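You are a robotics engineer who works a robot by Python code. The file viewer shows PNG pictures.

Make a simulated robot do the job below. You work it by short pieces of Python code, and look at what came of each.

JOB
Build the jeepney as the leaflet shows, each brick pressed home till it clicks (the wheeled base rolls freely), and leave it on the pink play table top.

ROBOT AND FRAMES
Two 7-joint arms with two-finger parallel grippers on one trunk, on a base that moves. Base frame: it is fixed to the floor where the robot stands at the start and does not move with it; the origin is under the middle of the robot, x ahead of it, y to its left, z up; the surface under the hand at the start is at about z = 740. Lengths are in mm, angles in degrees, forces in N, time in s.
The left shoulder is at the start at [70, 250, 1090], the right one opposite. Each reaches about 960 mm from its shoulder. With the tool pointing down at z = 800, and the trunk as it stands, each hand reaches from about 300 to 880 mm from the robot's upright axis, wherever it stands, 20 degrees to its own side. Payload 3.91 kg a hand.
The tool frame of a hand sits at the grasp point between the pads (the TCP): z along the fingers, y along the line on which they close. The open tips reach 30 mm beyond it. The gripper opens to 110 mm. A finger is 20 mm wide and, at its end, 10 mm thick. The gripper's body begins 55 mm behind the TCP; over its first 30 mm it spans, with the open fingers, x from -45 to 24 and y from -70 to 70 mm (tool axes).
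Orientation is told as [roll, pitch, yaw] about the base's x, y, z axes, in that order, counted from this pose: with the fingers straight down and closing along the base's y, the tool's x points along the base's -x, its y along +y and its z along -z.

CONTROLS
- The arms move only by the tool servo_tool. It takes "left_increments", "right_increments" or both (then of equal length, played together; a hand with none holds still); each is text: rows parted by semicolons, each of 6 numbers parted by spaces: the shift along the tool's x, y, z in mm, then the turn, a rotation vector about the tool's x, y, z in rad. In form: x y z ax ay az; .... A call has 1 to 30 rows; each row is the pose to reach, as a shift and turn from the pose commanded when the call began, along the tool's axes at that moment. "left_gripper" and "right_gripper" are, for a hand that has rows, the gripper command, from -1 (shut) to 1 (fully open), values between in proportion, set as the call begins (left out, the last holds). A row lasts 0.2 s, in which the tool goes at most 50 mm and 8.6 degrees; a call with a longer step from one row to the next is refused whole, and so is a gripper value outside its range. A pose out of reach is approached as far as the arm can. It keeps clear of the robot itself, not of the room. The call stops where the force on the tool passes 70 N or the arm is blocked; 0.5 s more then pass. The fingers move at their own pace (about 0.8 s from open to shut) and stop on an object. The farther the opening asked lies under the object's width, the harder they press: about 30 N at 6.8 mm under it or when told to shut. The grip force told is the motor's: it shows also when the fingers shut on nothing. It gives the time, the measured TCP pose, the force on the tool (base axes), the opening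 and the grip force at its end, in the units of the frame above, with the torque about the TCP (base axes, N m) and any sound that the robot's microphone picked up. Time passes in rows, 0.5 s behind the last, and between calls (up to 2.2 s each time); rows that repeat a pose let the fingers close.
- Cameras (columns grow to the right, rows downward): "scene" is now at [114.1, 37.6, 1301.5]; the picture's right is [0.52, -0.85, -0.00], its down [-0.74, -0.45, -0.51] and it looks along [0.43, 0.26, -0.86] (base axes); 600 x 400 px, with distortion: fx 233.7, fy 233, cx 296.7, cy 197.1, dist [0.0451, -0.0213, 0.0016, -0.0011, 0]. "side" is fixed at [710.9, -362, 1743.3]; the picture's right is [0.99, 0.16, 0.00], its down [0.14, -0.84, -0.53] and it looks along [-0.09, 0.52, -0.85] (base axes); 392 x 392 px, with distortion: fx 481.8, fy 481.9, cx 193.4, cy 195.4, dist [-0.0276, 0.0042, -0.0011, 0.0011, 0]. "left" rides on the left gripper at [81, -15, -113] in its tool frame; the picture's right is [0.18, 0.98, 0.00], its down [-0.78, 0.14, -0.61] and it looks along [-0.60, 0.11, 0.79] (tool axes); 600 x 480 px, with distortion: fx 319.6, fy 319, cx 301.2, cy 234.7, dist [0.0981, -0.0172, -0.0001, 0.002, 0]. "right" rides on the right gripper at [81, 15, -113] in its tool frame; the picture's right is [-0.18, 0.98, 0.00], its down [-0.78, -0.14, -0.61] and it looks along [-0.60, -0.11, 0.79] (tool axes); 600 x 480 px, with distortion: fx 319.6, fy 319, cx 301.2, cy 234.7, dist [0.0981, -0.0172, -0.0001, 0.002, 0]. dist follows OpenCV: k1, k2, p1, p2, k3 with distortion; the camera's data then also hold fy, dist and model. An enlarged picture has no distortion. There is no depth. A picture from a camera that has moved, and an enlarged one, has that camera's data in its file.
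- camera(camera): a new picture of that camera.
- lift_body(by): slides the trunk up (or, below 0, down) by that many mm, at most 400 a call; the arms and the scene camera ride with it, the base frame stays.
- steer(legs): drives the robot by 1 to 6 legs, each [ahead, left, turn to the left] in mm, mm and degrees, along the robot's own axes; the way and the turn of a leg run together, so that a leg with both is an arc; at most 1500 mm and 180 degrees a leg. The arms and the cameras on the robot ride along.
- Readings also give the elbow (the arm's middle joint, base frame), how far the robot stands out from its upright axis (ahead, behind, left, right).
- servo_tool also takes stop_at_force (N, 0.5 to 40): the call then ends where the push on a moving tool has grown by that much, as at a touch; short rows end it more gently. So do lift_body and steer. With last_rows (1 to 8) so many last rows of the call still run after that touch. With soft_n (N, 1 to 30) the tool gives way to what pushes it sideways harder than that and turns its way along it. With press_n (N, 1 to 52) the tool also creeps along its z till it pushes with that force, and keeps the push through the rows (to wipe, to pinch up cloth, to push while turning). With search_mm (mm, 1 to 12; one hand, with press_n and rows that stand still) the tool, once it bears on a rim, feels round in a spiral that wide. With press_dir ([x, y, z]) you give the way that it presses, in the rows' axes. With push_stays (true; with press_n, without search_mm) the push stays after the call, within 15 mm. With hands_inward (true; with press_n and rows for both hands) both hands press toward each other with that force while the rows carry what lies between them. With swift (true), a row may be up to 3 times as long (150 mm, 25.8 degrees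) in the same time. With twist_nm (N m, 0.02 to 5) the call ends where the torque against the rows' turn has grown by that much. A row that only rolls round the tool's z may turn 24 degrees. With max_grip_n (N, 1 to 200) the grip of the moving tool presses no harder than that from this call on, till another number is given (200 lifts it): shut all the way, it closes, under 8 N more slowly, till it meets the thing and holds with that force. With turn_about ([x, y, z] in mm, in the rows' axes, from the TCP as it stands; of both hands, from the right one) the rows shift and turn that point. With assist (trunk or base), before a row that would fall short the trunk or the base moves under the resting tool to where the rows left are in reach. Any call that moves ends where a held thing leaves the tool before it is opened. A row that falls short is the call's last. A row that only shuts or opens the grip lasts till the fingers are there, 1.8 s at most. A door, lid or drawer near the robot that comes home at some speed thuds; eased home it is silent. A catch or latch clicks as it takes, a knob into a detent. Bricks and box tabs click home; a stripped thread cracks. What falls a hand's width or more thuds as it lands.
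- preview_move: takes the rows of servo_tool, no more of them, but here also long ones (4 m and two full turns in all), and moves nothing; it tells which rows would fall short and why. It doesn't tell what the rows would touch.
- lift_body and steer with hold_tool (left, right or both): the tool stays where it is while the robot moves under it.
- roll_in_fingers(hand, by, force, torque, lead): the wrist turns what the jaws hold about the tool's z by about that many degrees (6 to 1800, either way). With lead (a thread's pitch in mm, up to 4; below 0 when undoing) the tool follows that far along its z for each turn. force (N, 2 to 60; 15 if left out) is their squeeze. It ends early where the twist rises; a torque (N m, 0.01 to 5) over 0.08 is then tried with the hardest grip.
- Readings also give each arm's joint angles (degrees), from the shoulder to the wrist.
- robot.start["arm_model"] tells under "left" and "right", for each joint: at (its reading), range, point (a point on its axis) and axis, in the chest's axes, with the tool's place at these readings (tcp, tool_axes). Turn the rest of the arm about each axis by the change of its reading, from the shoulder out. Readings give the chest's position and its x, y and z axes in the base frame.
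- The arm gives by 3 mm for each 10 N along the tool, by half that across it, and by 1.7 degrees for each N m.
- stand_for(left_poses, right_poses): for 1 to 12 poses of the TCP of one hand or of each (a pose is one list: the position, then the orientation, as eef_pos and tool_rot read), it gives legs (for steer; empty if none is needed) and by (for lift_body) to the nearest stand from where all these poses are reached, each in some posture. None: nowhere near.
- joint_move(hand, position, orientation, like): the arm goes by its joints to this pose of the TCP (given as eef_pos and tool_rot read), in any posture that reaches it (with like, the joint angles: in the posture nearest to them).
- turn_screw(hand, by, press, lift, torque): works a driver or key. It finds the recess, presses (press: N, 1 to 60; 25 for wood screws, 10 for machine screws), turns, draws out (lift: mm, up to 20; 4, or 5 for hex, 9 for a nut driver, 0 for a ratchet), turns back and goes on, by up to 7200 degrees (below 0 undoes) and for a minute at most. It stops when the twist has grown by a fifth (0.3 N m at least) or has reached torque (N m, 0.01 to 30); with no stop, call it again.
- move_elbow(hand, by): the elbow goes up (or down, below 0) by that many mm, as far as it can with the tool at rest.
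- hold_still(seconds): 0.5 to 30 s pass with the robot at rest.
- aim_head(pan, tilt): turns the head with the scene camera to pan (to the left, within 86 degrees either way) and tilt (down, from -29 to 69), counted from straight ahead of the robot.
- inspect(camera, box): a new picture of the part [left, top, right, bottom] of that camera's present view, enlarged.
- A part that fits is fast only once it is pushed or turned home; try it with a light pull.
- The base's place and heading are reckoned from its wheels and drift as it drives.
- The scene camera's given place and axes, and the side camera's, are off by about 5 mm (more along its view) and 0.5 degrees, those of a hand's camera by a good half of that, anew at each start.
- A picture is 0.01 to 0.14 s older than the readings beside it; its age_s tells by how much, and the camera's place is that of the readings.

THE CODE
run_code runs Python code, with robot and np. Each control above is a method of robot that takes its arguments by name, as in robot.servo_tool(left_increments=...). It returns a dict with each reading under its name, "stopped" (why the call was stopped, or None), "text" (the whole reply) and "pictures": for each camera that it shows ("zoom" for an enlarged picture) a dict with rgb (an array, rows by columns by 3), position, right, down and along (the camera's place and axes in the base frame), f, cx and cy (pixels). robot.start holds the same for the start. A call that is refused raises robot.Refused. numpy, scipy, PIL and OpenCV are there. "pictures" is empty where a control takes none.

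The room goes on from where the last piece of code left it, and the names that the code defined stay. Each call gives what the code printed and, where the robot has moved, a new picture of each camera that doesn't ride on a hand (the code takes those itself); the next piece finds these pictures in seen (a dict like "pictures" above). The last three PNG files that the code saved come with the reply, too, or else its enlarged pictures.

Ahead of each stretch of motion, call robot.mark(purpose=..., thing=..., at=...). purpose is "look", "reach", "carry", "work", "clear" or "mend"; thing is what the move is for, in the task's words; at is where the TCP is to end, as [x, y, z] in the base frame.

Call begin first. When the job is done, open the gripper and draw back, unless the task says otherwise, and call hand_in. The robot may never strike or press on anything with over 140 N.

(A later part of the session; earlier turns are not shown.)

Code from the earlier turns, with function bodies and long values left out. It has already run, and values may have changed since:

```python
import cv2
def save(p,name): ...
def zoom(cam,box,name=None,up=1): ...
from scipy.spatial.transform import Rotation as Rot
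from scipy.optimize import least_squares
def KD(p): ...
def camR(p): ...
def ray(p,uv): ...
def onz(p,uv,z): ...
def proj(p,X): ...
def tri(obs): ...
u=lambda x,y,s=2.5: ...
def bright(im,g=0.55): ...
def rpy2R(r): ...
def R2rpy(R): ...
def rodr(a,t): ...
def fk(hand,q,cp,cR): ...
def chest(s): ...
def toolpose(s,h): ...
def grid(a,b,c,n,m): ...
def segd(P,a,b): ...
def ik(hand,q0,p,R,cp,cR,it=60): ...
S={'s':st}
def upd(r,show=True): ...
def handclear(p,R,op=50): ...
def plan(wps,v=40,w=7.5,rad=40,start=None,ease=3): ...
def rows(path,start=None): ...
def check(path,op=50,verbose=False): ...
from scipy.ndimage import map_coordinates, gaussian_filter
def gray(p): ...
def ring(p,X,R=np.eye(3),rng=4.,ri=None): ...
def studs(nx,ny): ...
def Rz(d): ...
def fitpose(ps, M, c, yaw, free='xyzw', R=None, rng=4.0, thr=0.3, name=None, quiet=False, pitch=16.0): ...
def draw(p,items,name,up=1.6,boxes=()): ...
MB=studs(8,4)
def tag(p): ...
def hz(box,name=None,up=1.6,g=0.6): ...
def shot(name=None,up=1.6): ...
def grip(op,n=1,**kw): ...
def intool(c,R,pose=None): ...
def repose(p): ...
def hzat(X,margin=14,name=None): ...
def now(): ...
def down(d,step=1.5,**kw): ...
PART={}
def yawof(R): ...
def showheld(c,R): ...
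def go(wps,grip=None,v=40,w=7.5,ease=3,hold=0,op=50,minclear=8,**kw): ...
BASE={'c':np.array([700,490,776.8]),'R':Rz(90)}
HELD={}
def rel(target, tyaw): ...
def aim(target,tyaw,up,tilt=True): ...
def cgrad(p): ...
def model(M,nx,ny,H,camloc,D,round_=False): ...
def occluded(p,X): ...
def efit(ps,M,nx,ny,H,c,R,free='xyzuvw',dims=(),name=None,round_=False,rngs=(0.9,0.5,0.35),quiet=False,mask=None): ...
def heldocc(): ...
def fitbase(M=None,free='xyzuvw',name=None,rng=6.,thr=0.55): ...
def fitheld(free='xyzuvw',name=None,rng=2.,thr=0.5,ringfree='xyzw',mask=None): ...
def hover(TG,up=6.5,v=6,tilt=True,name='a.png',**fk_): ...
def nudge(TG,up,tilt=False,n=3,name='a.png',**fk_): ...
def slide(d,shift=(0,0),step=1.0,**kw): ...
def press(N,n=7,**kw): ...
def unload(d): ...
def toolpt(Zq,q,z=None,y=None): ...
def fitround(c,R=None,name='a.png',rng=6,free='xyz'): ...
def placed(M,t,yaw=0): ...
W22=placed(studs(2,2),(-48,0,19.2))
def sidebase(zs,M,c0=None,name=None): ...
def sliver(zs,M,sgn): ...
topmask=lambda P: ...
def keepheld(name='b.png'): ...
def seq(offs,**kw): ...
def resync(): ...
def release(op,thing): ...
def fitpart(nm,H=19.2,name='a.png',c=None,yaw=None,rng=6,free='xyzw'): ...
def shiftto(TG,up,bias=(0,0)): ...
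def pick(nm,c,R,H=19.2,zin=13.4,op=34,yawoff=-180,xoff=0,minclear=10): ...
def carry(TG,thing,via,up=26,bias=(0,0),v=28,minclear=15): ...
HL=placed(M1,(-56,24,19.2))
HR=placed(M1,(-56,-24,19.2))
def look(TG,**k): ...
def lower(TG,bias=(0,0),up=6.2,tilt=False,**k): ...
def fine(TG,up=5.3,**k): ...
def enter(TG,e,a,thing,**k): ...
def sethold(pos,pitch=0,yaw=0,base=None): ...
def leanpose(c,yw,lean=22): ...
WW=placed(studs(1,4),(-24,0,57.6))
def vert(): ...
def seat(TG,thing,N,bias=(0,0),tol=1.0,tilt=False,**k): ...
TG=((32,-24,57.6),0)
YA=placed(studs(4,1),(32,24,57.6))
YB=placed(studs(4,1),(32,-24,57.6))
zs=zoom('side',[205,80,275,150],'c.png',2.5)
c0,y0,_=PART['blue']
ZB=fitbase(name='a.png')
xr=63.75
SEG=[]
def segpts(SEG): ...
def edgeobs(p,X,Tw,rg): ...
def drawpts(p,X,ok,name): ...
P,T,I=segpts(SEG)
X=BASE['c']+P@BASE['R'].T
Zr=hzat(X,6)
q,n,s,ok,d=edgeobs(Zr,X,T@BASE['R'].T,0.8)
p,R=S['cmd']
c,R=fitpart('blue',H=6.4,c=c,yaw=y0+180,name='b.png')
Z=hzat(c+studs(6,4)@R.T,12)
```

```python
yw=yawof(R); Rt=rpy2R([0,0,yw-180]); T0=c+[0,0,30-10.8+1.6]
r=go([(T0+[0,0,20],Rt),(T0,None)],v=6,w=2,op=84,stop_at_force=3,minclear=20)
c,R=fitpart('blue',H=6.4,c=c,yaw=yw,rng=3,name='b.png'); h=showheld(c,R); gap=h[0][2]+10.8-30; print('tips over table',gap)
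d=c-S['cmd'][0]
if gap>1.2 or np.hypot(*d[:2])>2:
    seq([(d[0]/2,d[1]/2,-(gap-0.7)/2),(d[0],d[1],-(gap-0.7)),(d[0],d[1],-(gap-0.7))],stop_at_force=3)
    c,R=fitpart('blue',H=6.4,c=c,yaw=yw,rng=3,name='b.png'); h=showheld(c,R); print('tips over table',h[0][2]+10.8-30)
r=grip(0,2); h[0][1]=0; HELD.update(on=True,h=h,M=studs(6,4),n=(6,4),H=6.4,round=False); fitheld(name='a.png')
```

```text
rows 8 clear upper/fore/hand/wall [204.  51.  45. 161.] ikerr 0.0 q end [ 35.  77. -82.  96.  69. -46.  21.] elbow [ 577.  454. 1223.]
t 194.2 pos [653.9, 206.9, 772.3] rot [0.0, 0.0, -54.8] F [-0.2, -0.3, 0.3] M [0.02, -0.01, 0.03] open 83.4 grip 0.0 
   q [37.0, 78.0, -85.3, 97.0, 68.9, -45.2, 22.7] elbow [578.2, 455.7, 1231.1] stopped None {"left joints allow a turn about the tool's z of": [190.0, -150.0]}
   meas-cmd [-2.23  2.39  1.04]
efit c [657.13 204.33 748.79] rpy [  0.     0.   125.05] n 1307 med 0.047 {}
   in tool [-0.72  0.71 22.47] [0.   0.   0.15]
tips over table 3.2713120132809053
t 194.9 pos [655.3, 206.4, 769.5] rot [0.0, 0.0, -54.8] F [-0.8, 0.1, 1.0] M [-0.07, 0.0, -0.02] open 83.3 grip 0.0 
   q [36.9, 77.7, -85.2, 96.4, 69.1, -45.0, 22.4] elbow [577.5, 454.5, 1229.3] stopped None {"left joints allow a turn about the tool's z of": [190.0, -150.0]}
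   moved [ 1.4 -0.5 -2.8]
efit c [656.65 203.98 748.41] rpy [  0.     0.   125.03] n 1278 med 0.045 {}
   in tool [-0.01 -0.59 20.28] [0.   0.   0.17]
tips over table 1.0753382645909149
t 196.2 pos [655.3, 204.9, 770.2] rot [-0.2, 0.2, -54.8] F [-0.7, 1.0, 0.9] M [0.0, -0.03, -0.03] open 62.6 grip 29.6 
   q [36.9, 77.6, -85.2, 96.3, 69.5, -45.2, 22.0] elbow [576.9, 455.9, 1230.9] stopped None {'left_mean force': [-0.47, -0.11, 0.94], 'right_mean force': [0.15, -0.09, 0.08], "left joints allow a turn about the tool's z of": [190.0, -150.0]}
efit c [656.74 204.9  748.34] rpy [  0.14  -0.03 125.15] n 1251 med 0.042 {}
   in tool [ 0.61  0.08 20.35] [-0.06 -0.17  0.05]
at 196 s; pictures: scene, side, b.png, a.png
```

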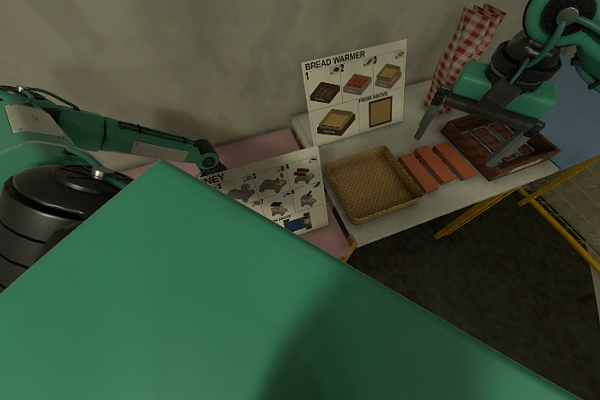

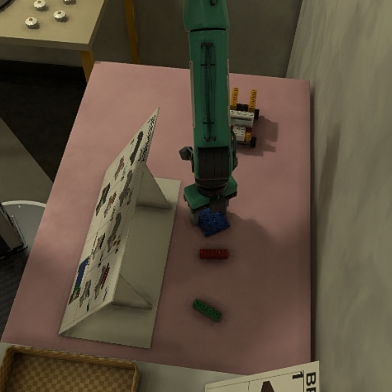

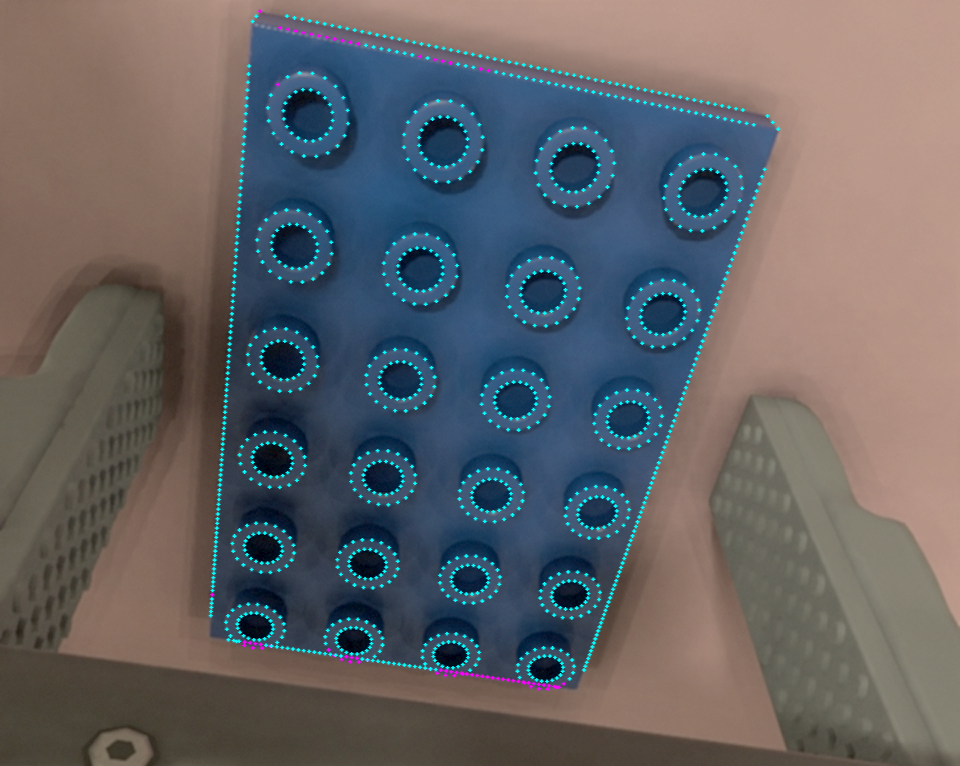

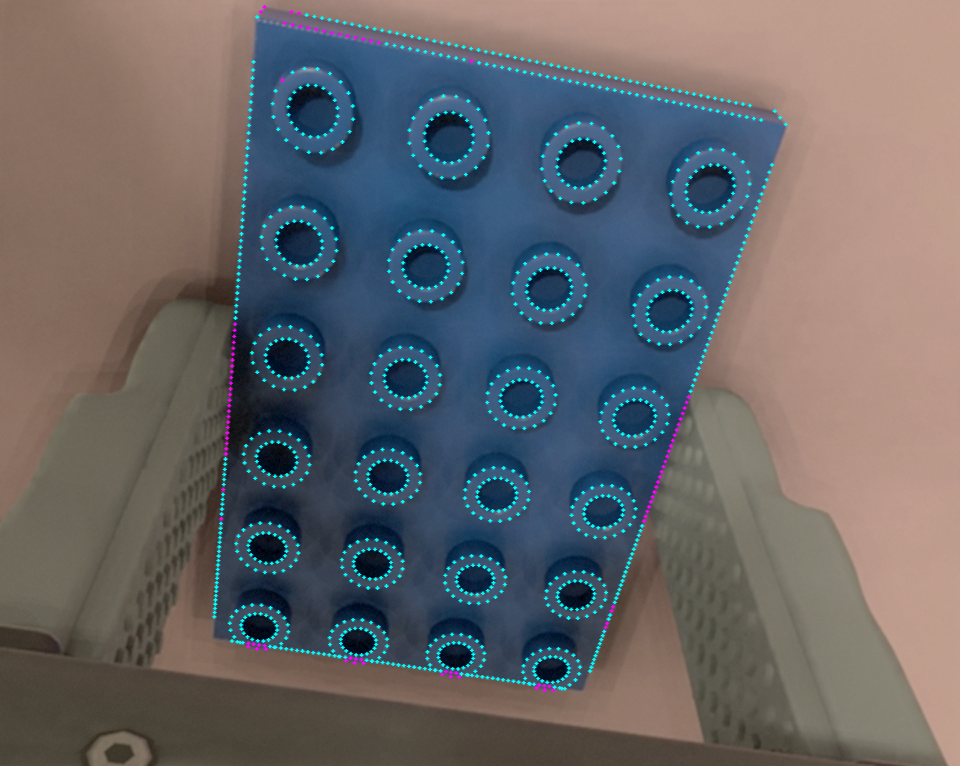

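```python
TG=((16,0,63.8),0); p=S['cmd'][0]; print(aim(*TG,0,False)[0],R2rpy(aim(*TG,0,False)[1]))
carry(TG,'blue roof plate',[(p+[8,4,45],None),((700,320,890),[0,0,-80]),((700,430,894),'end')],up=24,bias=(-18,0),v=26,minclear=25)
BASE['M']=np.vstack([MB[(MB[:,0]>0)&(np.abs(MB[:,1])<10)],YA,YB])
fitheld(name='a.png'); shot('c.png')
def fitrear(rngs=(2.5,1.0,0.6,0.4),free='xyzw',name='b.png'):
    P,T,I=segpts(SEG); c,R=BASE['c'],BASE['R']; Z=hzat(c+P@R.T,8); Z['op']=S['s']['left_opening']; Z['occ']=heldocc(); idx=['xyzuvw'.index(k) for k in free]
    for rg in rngs:
        q,n,s,ok,d=edgeobs(Z,c+P@R.T,T@R.T,rg)
        def pose(x):
            f=np.zeros(6); f[idx]=x; return c+R@f[:3],R@Rot.from_rotvec(np.radians(f[3:])).as_matrix()
        def res(x):
            cc,RR=pose(x); return (((proj(Z,cc+P@RR.T)-q)*n).sum(1)/s)[ok]
        o=least_squares(res,np.zeros(len(idx)),loss='cauchy',f_scale=0.12); c,R=pose(o.x)
    print('rear fit c',c,'rpy',Rot.from_matrix(R).as_euler('xyz',degrees=True),'n',ok.sum(),'med %.3f'%np.median(np.abs(o.fun)))
    if name: drawpts(Z,c+P@R.T,ok,name)
    return c,R
Zb=fitbase(free='xyzw',name='b.png'); rel(*TG)
cq,Rq=fitrear(rngs=(1.0,0.6,0.4)); print(BASE['R'].T@(cq-BASE['c']))
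```

```text
[700.82 499.6  859.28] [  0.     0.   -89.58]
rows 16 clear upper/fore/hand/wall [206.  54.  51. 120.] ikerr 0.0 q end [ 39. 106. -98.  91. 110. -33. -65.] elbow [ 502.  551. 1378.]
t 199.7 pos [700.7, 481.8, 884.1] rot [-0.3, 0.0, -89.2] F [-0.8, 0.0, 0.2] M [0.0, 0.01, 0.03] open 62.6 grip 30.4 
   q [39.1, 106.2, -98.1, 92.1, 109.8, -33.5, -65.0] elbow [498.4, 551.6, 1380.8] stopped None {"left joints allow a turn about the tool's z of": [110.0, -270.0]}
   meas-cmd [-0.46  0.27  0.87]
efit c [701.08 482.21 862.97] rpy [ 0.22  0.1  90.75] n 1265 med 0.041 {}
   in tool [ 0.68  0.04 20.26] [-0.08 -0.09  0.05]
fit c [699.21 486.11 773.59] rpy [ 0.32 -0.18 90.79] n 6 / 6 med/max err 0.18 0.25 score 0.85
efit c [699.27 486.01 773.91] rpy [ 0.32 -0.18 90.8 ] n 224 med 0.093 {}
   err top (along,across,up) [-19.55  -1.26  25.28] bottom [-19.6   -1.28  25.28] rot [-0.1   0.27 -0.05]
rear fit c [699.75 485.87 771.54] rpy [ 0.32 -0.18 90.86] n 210 med 0.045
[-0.15 -0.49 -2.36]
at 200 s; pictures: scene, side, a.png, c.png, b.png
```

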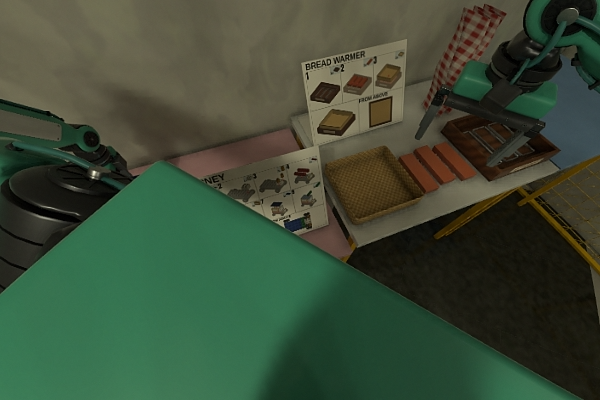

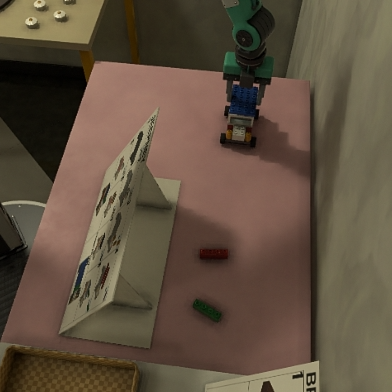

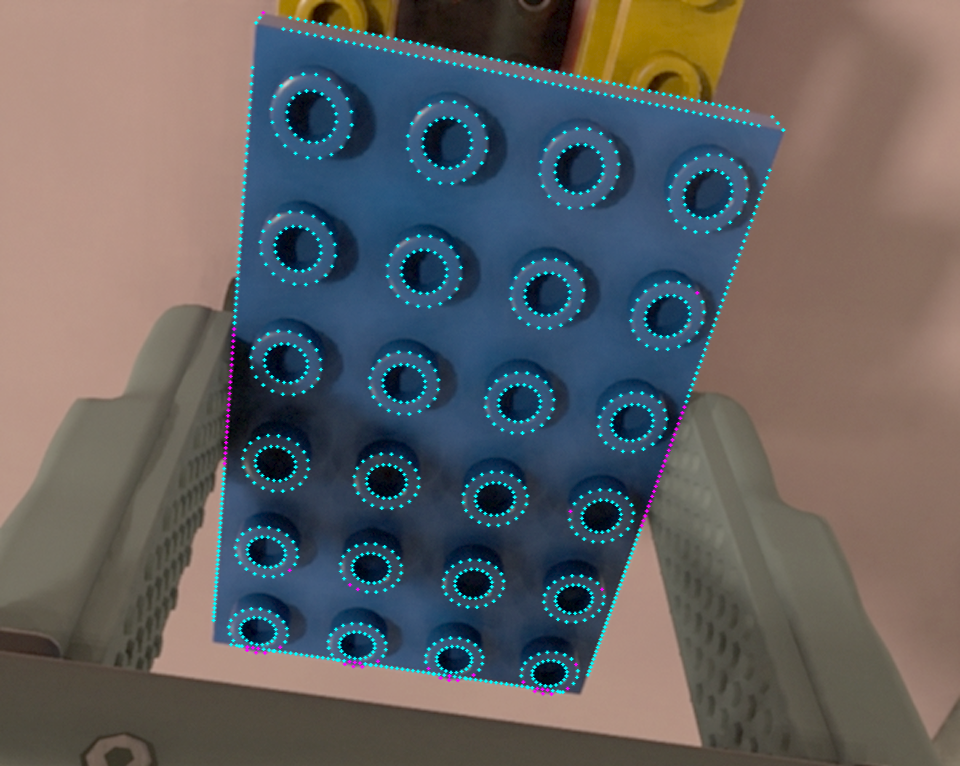

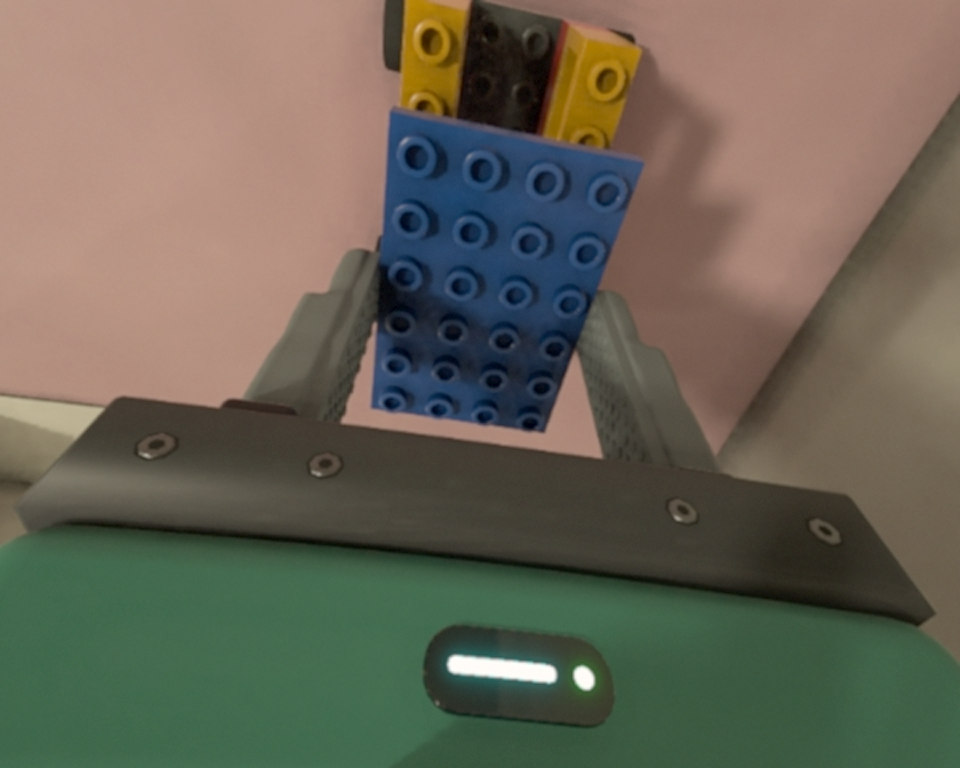

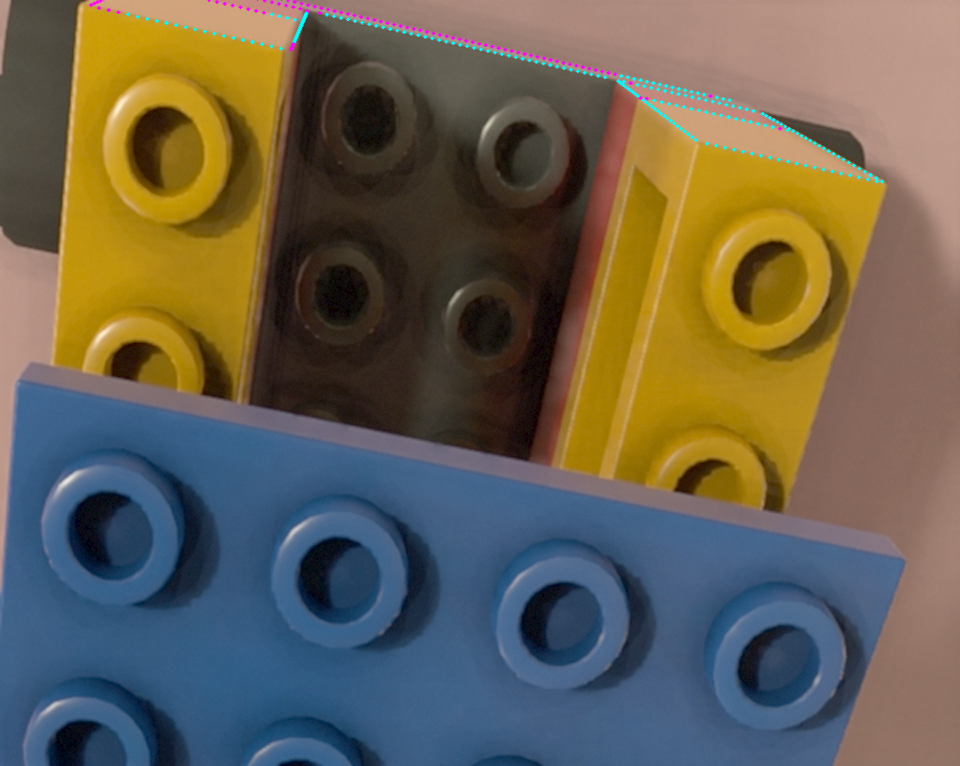

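```python
HOOD=np.vstack([W22,HL,HR])
cs,Rs=sidebase(zs,HOOD,c0=np.array([696.5,489.5,774.5]))
cw,Rw,_=fitpose(zs,WW,cs,0,'xy',R=Rs,rng=2); SIDEOFF=Rs.T@(cw-cs); print('side offset of the top storey',SIDEOFF)
cw,Rw,_=fitpose(zs,YA[:3],cs,0,'xy',R=Rs,rng=2); print(Rs.T@(cw-cs))
BASE['R']=Rot.from_euler('xyz',[0.1,-0.1,90.8],degrees=True).as_matrix(); BASE['M']=np.vstack([YA,YB])
Zb=fitbase(free='xyzw',name='b.png'); rel(*TG)
a=aim(*TG,7.2,False); p=S['cmd'][0]
r=go([(np.array([a[0][0],a[0][1],p[2]-6]),a[1]),a],v=6,w=2,op=64,stop_at_force=3)
def lookroof(TG,hood=HOOD):
    fitheld(name='a.png'); zs=zoom('side',[205,80,275,150],'c.png',2.5); cs,Rs=sidebase(zs,hood)
    for it in range(2):
        c,R=fitrear(rngs=(2.5,1.0,0.6,0.4) if it==0 else (0.6,0.4),free='xyw'); BASE.update(c=c,R=R)
        cl=R.T@(HELD['c']-c); Rl=R.T@HELD['R']; Mv=HELD['M'][HELD['M'][:,0]<-10] if HELD['n'][1]>1 else HELD['M']
        c0=cs+Rs@(cl+SIDEOFF); c1,R1,ob=fitpose(zs,Mv,c0,0,'xzw',R=Rs@Rl,rng=3,quiet=True,thr=0.6); d=Rs.T@(c1-c0)
        print('   side says plate is off by',d,'yaw',round(yawof(R1)-yawof(Rs),2),'n',len(ob)); BASE['c']=BASE['c']-[0,0,d[2]]
    return rel(*TG)
e,a=lookroof(TG)
```

```text
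fit c [695.64 489.05 774.5 ] rpy [ 0.    0.   90.72] n 6 / 6 med/max err 0.10 0.25 score 0.96
fit c [695.84 489.16 774.5 ] rpy [ 0.    0.   90.72] n 4 / 4 med/max err 0.09 0.13 score 0.97
side offset of the top storey [ 0.11 -0.2   0.  ]
fit c [696.26 488.99 774.5 ] rpy [ 0.    0.   90.72] n 3 / 3 med/max err 0.06 0.12 score 0.96
[-0.06 -0.62  0.  ]
fit c [699.32 486.01 773.57] rpy [ 0.1  -0.1  90.75] n 2 / 2 med/max err 0.00 0.00 score 0.96
efit c [699.49 485.94 773.89] rpy [ 0.1  -0.1  90.84] n 77 med 0.060 {}
   err top (along,across,up) [-19.6   -1.38  25.29] bottom [-19.63  -1.36  25.29] rot [ 0.12  0.2  -0.09]
rows 8 clear upper/fore/hand/wall [325. 206. 180. 120.] ikerr 0.0 q end [  40.  104. -102.   88.  114.  -31.  -70.] elbow [ 506.  549. 1367.]
t 201.7 pos [696.8, 501.8, 864.9] rot [-0.3, 0.0, -89.1] F [-0.3, 0.4, -0.6] M [0.01, 0.01, -0.02] open 62.6 grip 30.4 
   q [39.9, 104.7, -102.4, 89.0, 114.2, -30.8, -70.2] elbow [502.8, 551.2, 1371.8] stopped None {"left joints allow a turn about the tool's z of": [100.0, -270.0]}
   meas-cmd [-2.66  0.67 -0.27]
efit c [699.38 501.82 844.94] rpy [ 0.23  0.09 90.85] n 1263 med 0.040 {}
   in tool [ 0.69  0.04 20.24] [-0.07 -0.09  0.05]
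fit c [696.29 488.2  774.5 ] rpy [ 0.    0.   90.56] n 6 / 6 med/max err 0.07 0.21 score 0.96
rear fit c [700.61 485.16 773.89] rpy [ 0.1  -0.1  90.86] n 224 med 0.072
   side says plate is off by [-0.   -0.37 -1.01] yaw -0.16 n 8
rear fit c [700.54 485.29 774.9 ] rpy [ 0.1  -0.1  90.84] n 221 med 0.056
   side says plate is off by [-0.   -0.31  0.13] yaw -0.19 n 8
   err top (along,across,up) [0.67 1.04 6.34] bottom [0.64 1.06 6.34] rot [0.13 0.19 0.01]
at 202 s; pictures: scene, side, a.png, c.png, b.png
```

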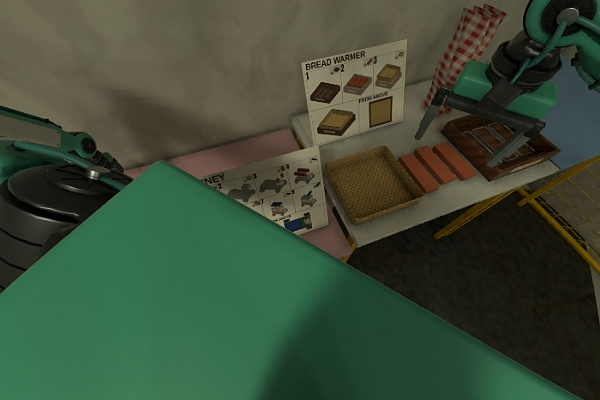

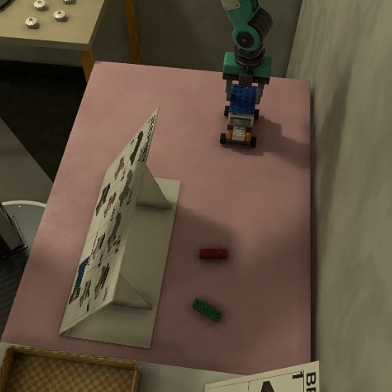

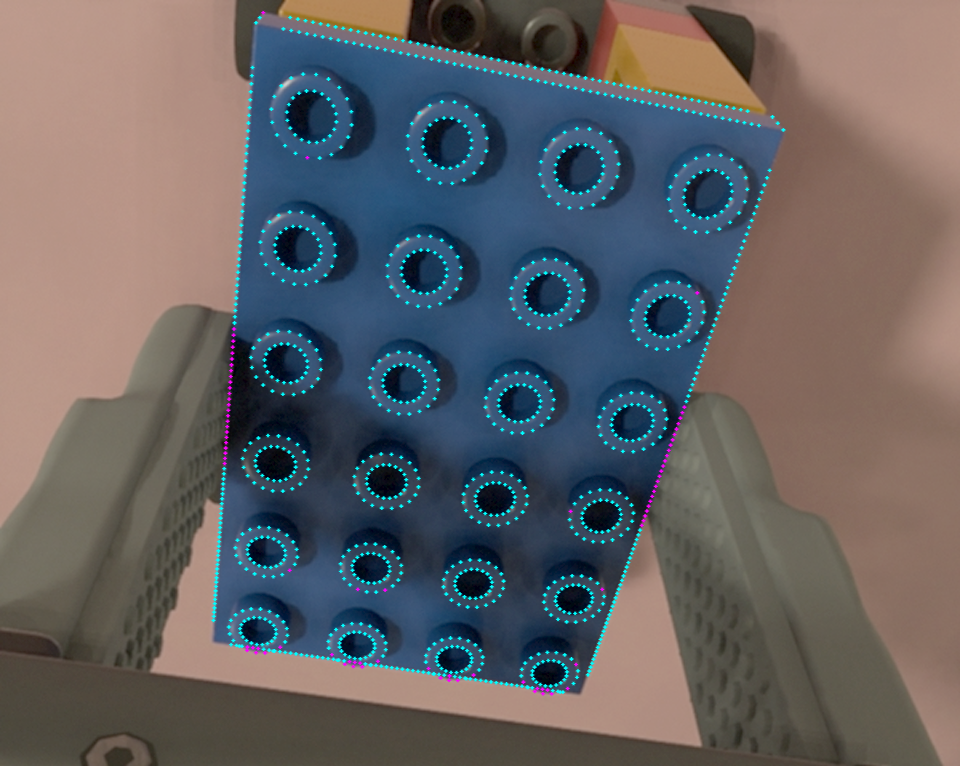

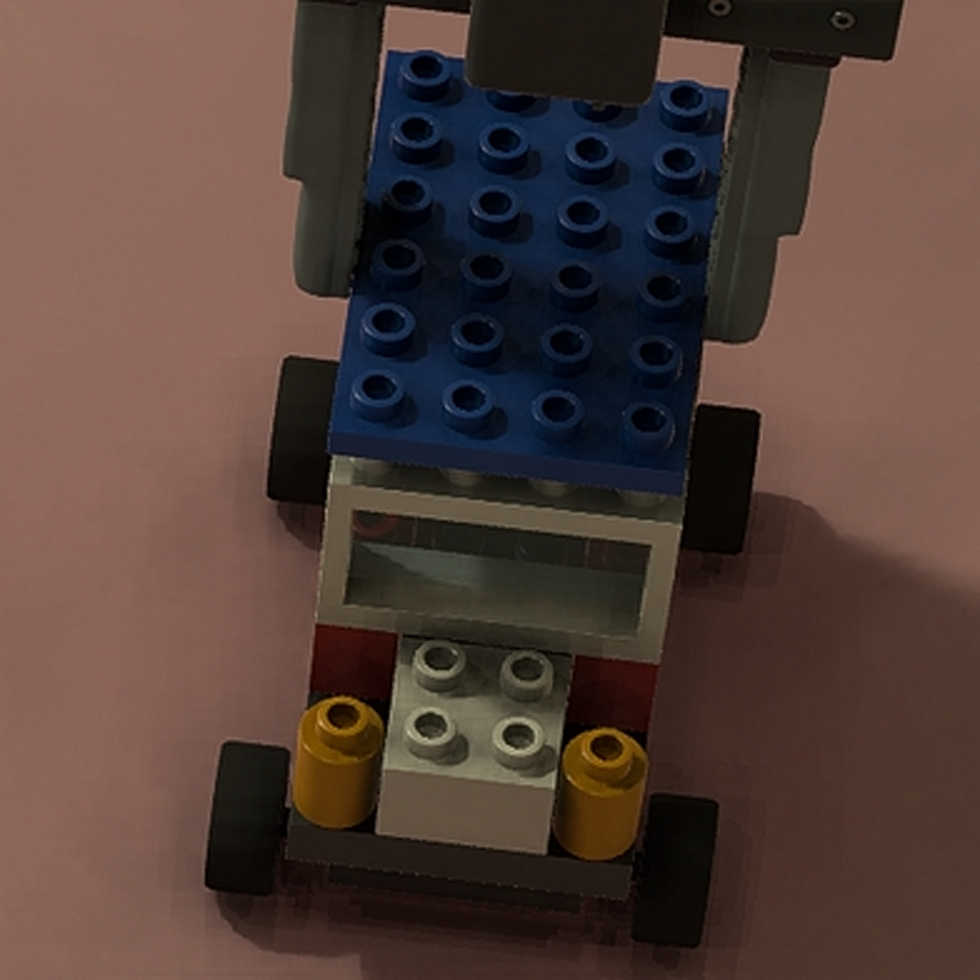

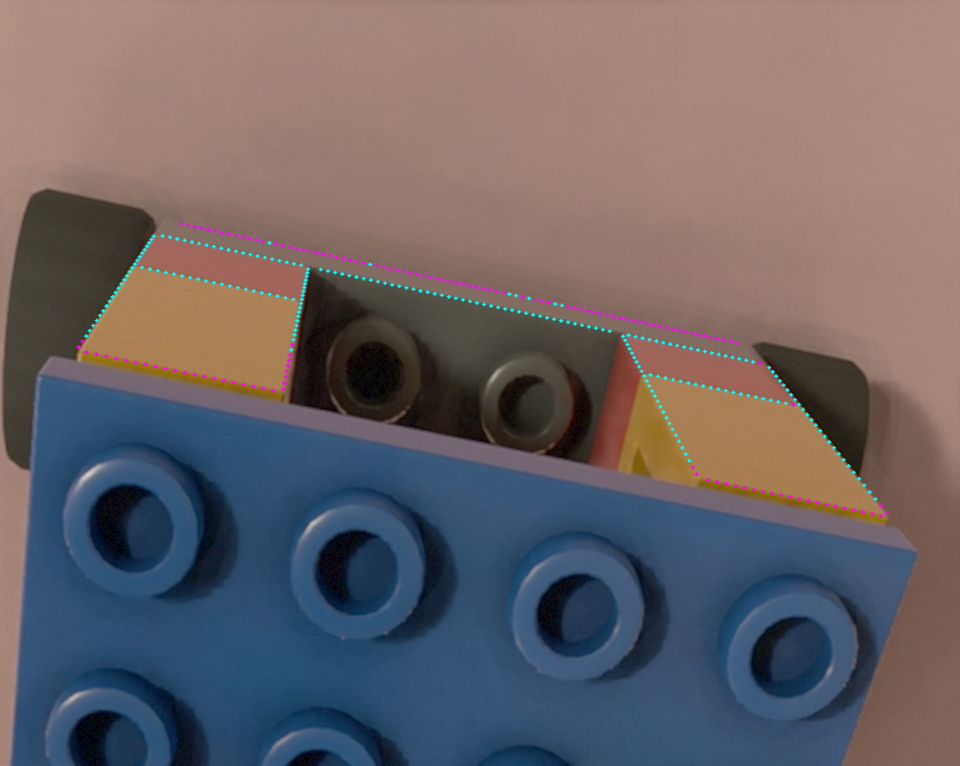

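```python
d=BASE['R']@np.array([-0.65,-0.9,-1.0]); seq([d/2,d,d])
e,a=lookroof(TG)
if abs(e[0])<1 and abs(e[1]-0.15)<0.8:
    robot.mark(purpose='work',thing='blue roof plate',at=aim(*TG,0,False)[0].round(0).tolist())
    sh=-(BASE['R']@np.array([e[0],e[1]-0.15,0]))[:2]*0.7
    slide(e[2]+0.8,sh,step=0.7,stop_at_force=4); e,a=lookroof(TG)
```

```text
t 202.4 pos [698.8, 500.4, 864.8] rot [-0.3, 0.0, -89.1] F [-0.1, 1.4, -0.6] M [-0.02, 0.01, 0.01] open 62.6 grip 29.8 
   q [39.9, 104.5, -102.3, 88.9, 114.2, -31.0, -70.1] elbow [501.6, 549.2, 1372.1] stopped None {"left joints allow a turn about the tool's z of": [100.0, -270.0]}
   moved [ 2.  -1.4 -0.1]
efit c [700.29 501.19 843.93] rpy [ 0.23  0.09 90.85] n 1261 med 0.041 {}
   in tool [ 0.69  0.04 20.24] [-0.07 -0.09  0.05]
fit c [696.3  488.21 774.5 ] rpy [ 0.    0.   90.55] n 6 / 6 med/max err 0.08 0.21 score 0.95
rear fit c [700.15 485.61 774.77] rpy [ 0.1  -0.1  90.84] n 224 med 0.052
   side says plate is off by [-0.   -0.25  0.47] yaw -0.14 n 8
rear fit c [700.19 485.55 774.3 ] rpy [ 0.1  -0.1  90.85] n 230 med 0.061
   side says plate is off by [-0.   -0.29 -0.07] yaw -0.13 n 8
   err top (along,across,up) [-0.24 -0.21  5.74] bottom [-0.28 -0.18  5.74] rot [ 0.13  0.19 -0.  ]
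t 203.8 pos [697.9, 502.1, 862.3] rot [-0.2, 0.0, -89.1] F [-2.0, 0.9, 1.8] M [0.01, 0.0, 0.01] open 62.6 grip 29.7 
   q [39.9, 104.3, -102.6, 88.6, 114.5, -30.7, -70.4] elbow [502.2, 547.0, 1368.7] stopped stopped in row 4 (left hand): the force on the tool changed by as much as was asked; the commanded pose now lies on the row's line, as far along as the tool got {"left joints allow a turn about the tool's z of": [100.0, -270.0], 'stopped in row 4 (left hand)': "the force on the tool changed by as much as was asked; the commanded pose now lies on the row's line, as far along as the tool got"}
   moved [-0.9  1.7 -2.5] []
efit c [700.07 501.36 841.44] rpy [ 0.12  0.09 90.85] n 1264 med 0.041 {}
   in tool [ 0.7   0.04 20.24] [-0.08 -0.09  0.05]
fit c [696.49 488.6  774.5 ] rpy [ 0.    0.   90.55] n 6 / 6 med/max err 0.11 0.17 score 0.95
rear fit c [700.31 485.47 774.37] rpy [ 0.1  -0.1  90.86] n 214 med 0.055
   side says plate is off by [-0.   -0.28  0.35] yaw -0.23 n 8
rear fit c [700.31 485.43 774.02] rpy [ 0.1  -0.1  90.87] n 215 med 0.063
   side says plate is off by [-0.   -0.28 -0.05] yaw -0.23 n 8
   err top (along,across,up) [0.05 0.12 3.53] bottom [0.01 0.12 3.53] rot [ 0.02  0.19 -0.02]
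at 204 s; pictures: scene, side, a.png, c.png, b.png
```

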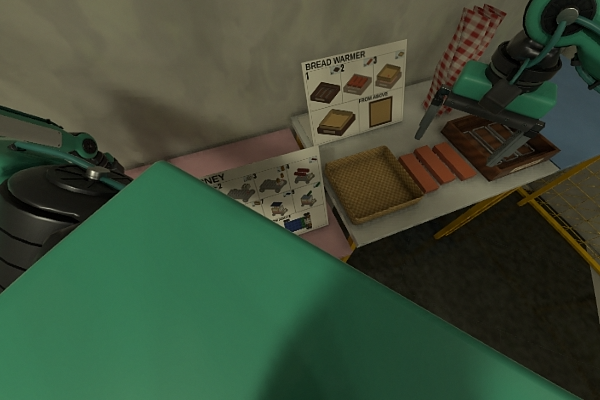

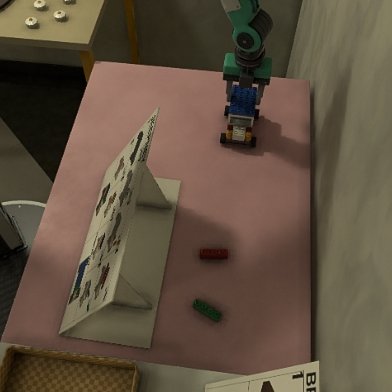

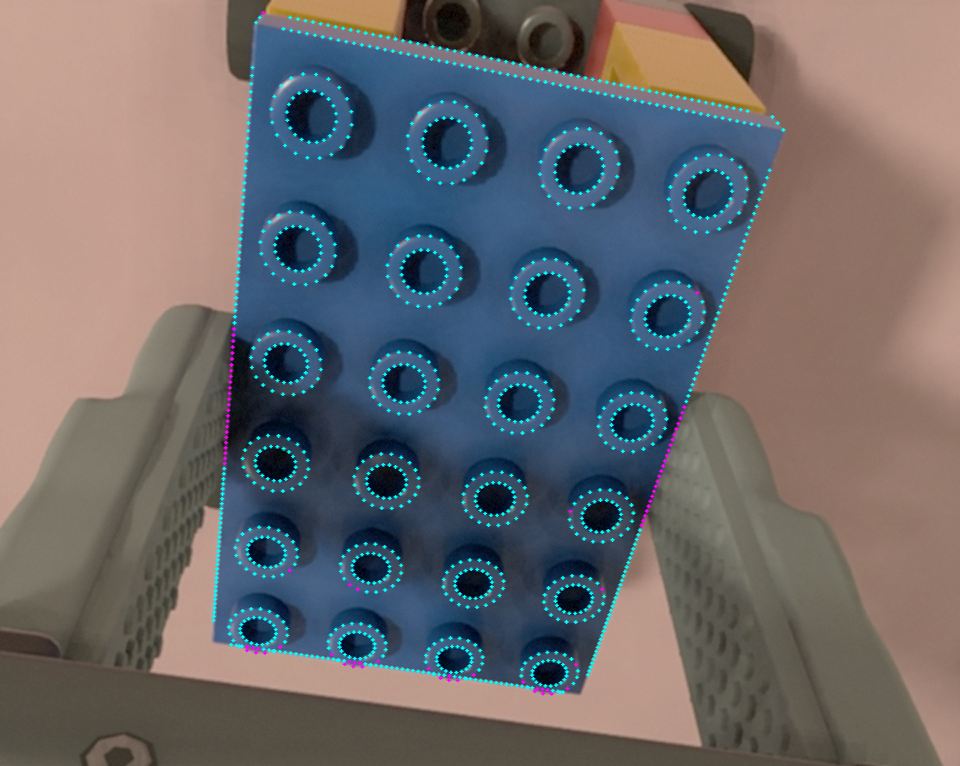

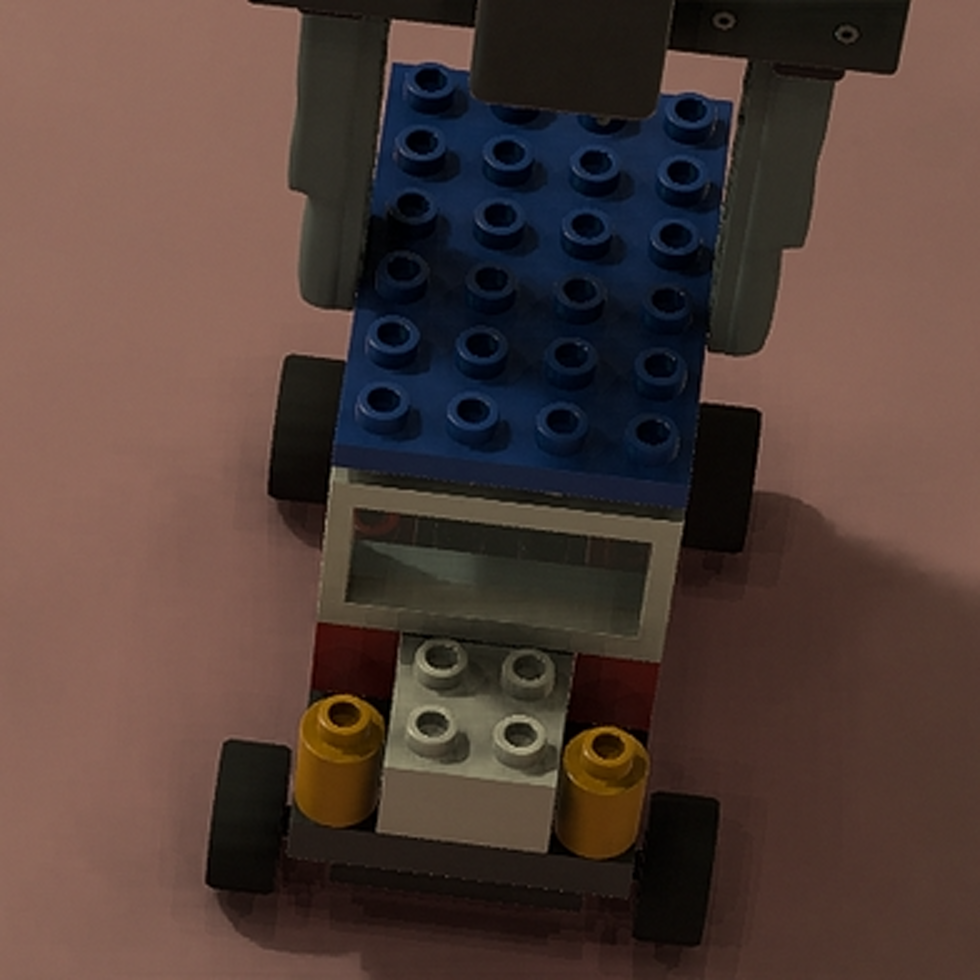

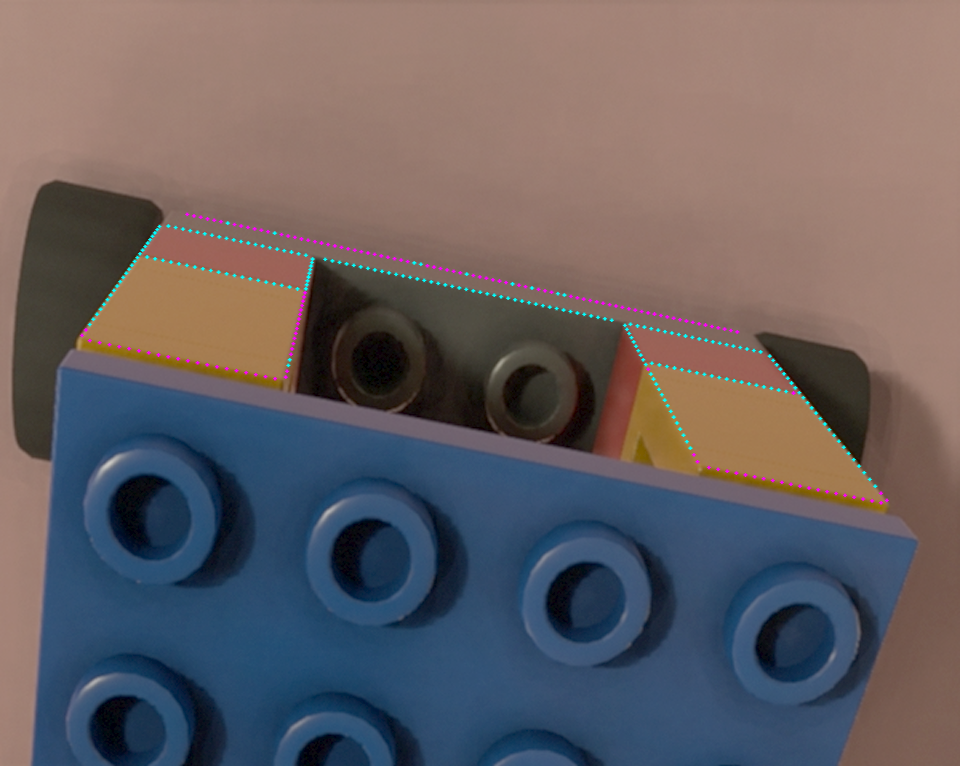

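```python
print(TG, S['s']['left']['eef_pos'] if 'left' in S['s'] else list(S['s'].keys()))
r=press(42,7,**vert())
print(r['text'][-900:])
print('heard' in r, r.get('heard'))
lookroof(TG)
```

```text
((16, 0, 63.8), 0) ['stopped', 'text', 'time_s', 'left_eef_pos', 'left_tool_rot', 'left_contact_force', 'left_moment', 'left_opening', 'left_grip_force', 'left_joint angles', 'left_elbow', 'right_eef_pos', 'right_tool_rot', 'right_contact_force', 'right_moment', 'right_opening', 'right_grip_force', 'right_joint angles', 'right_elbow', "left joints allow a turn about the tool's z of", 'trunk travel left (down, up)', 'robot x, y, heading', 'stands out', 'chest position', 'chest axes', 'head pan, tilt', 'stopped in row 4 (left hand)', 'pictures']
t 205.4 pos [697.8, 503.1, 859.0] rot [0.1, 0.1, -89.2] F [-1.8, -0.2, 41.1] M [-0.02, 0.15, -0.08] open 62.6 grip 29.8 
   q [40.1, 103.1, -103.5, 87.0, 115.8, -30.2, -71.7] elbow [509.1, 550.4, 1362.5] stopped None {'left_mean force': [-1.02, -0.02, 29.27], 'right_mean force': [-0.04, 0.05, -0.01], "left joints allow a turn about the tool's z of": [100.0, -270.0], 'heard': 'click'}
   moved [-0.1  1.  -3.3]
orce: [-1.02, -0.02, 29.27]
left_moment: [-0.02, 0.15, -0.08]
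left_opening: 62.6
left_grip_force: 29.8
left_joint angles: [40.1, 103.1, -103.5, 87.0, 115.8, -30.2, -71.7]
left_elbow: [509.1, 550.4, 1362.5]
right_eef_pos: [279.9, -267.8, 1232.7]
right_tool_rot: [0.1, 0.1, -50.2]
right_contact_force: [-0.6, 0.3, 0.4]
right_mean force: [-0.04, 0.05, -0.01]
right_moment: [0.03, -0.05, 0.0]
right_opening: 109.7
right_grip_force: 0.0
right_joint angles: [92.9, 25.5, -76.1, 108.2, -82.6, 103.6, -96.1]
right_elbow: [-29.9, -450.8, 1336.7]
left joints allow a turn about the tool's z of: [100.0, -270.0]
trunk travel left (down, up): [-746.0, 194.0]
robot x, y, heading: [2.5, 147.8, -50.3]
stands out: [543.0, 290.0, 821.0, 480.0]
chest position: [-0.1, 145.4, 1311.4]
chest axes: [[0.6402, -0.7682, -0.0013], [0.7682, 0.6402, 0.0029], [-0.0014, -0.0028, 1.0]]
head pan, tilt: [31.3, 59.3]
heard: click
True click
efit c [700.21 501.37 838.29] rpy [-0.05  0.12 90.76] n 1265 med 0.040 {}
   in tool [ 0.67  0.07 20.09] [ 0.05 -0.22  0.04]
fit c [696.35 489.27 774.5 ] rpy [ 0.    0.   90.69] n 6 / 6 med/max err 0.09 0.16 score 0.95
rear fit c [700.44 485.44 774.08] rpy [ 0.1  -0.1  90.75] n 216 med 0.069
   side says plate is off by [-0.01 -0.43 -0.35] yaw -0.33 n 8
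rear fit c [700.43 485.51 774.42] rpy [ 0.1  -0.1  90.75] n 214 med 0.061
   side says plate is off by [-0.   -0.41  0.07] yaw -0.31 n 8
   err top (along,across,up) [-0.03  0.13  0.11] bottom [-0.07  0.1   0.11] rot [-0.15  0.22  0.01]
at 205 s; pictures: scene, side, a.png, c.png, b.png
```

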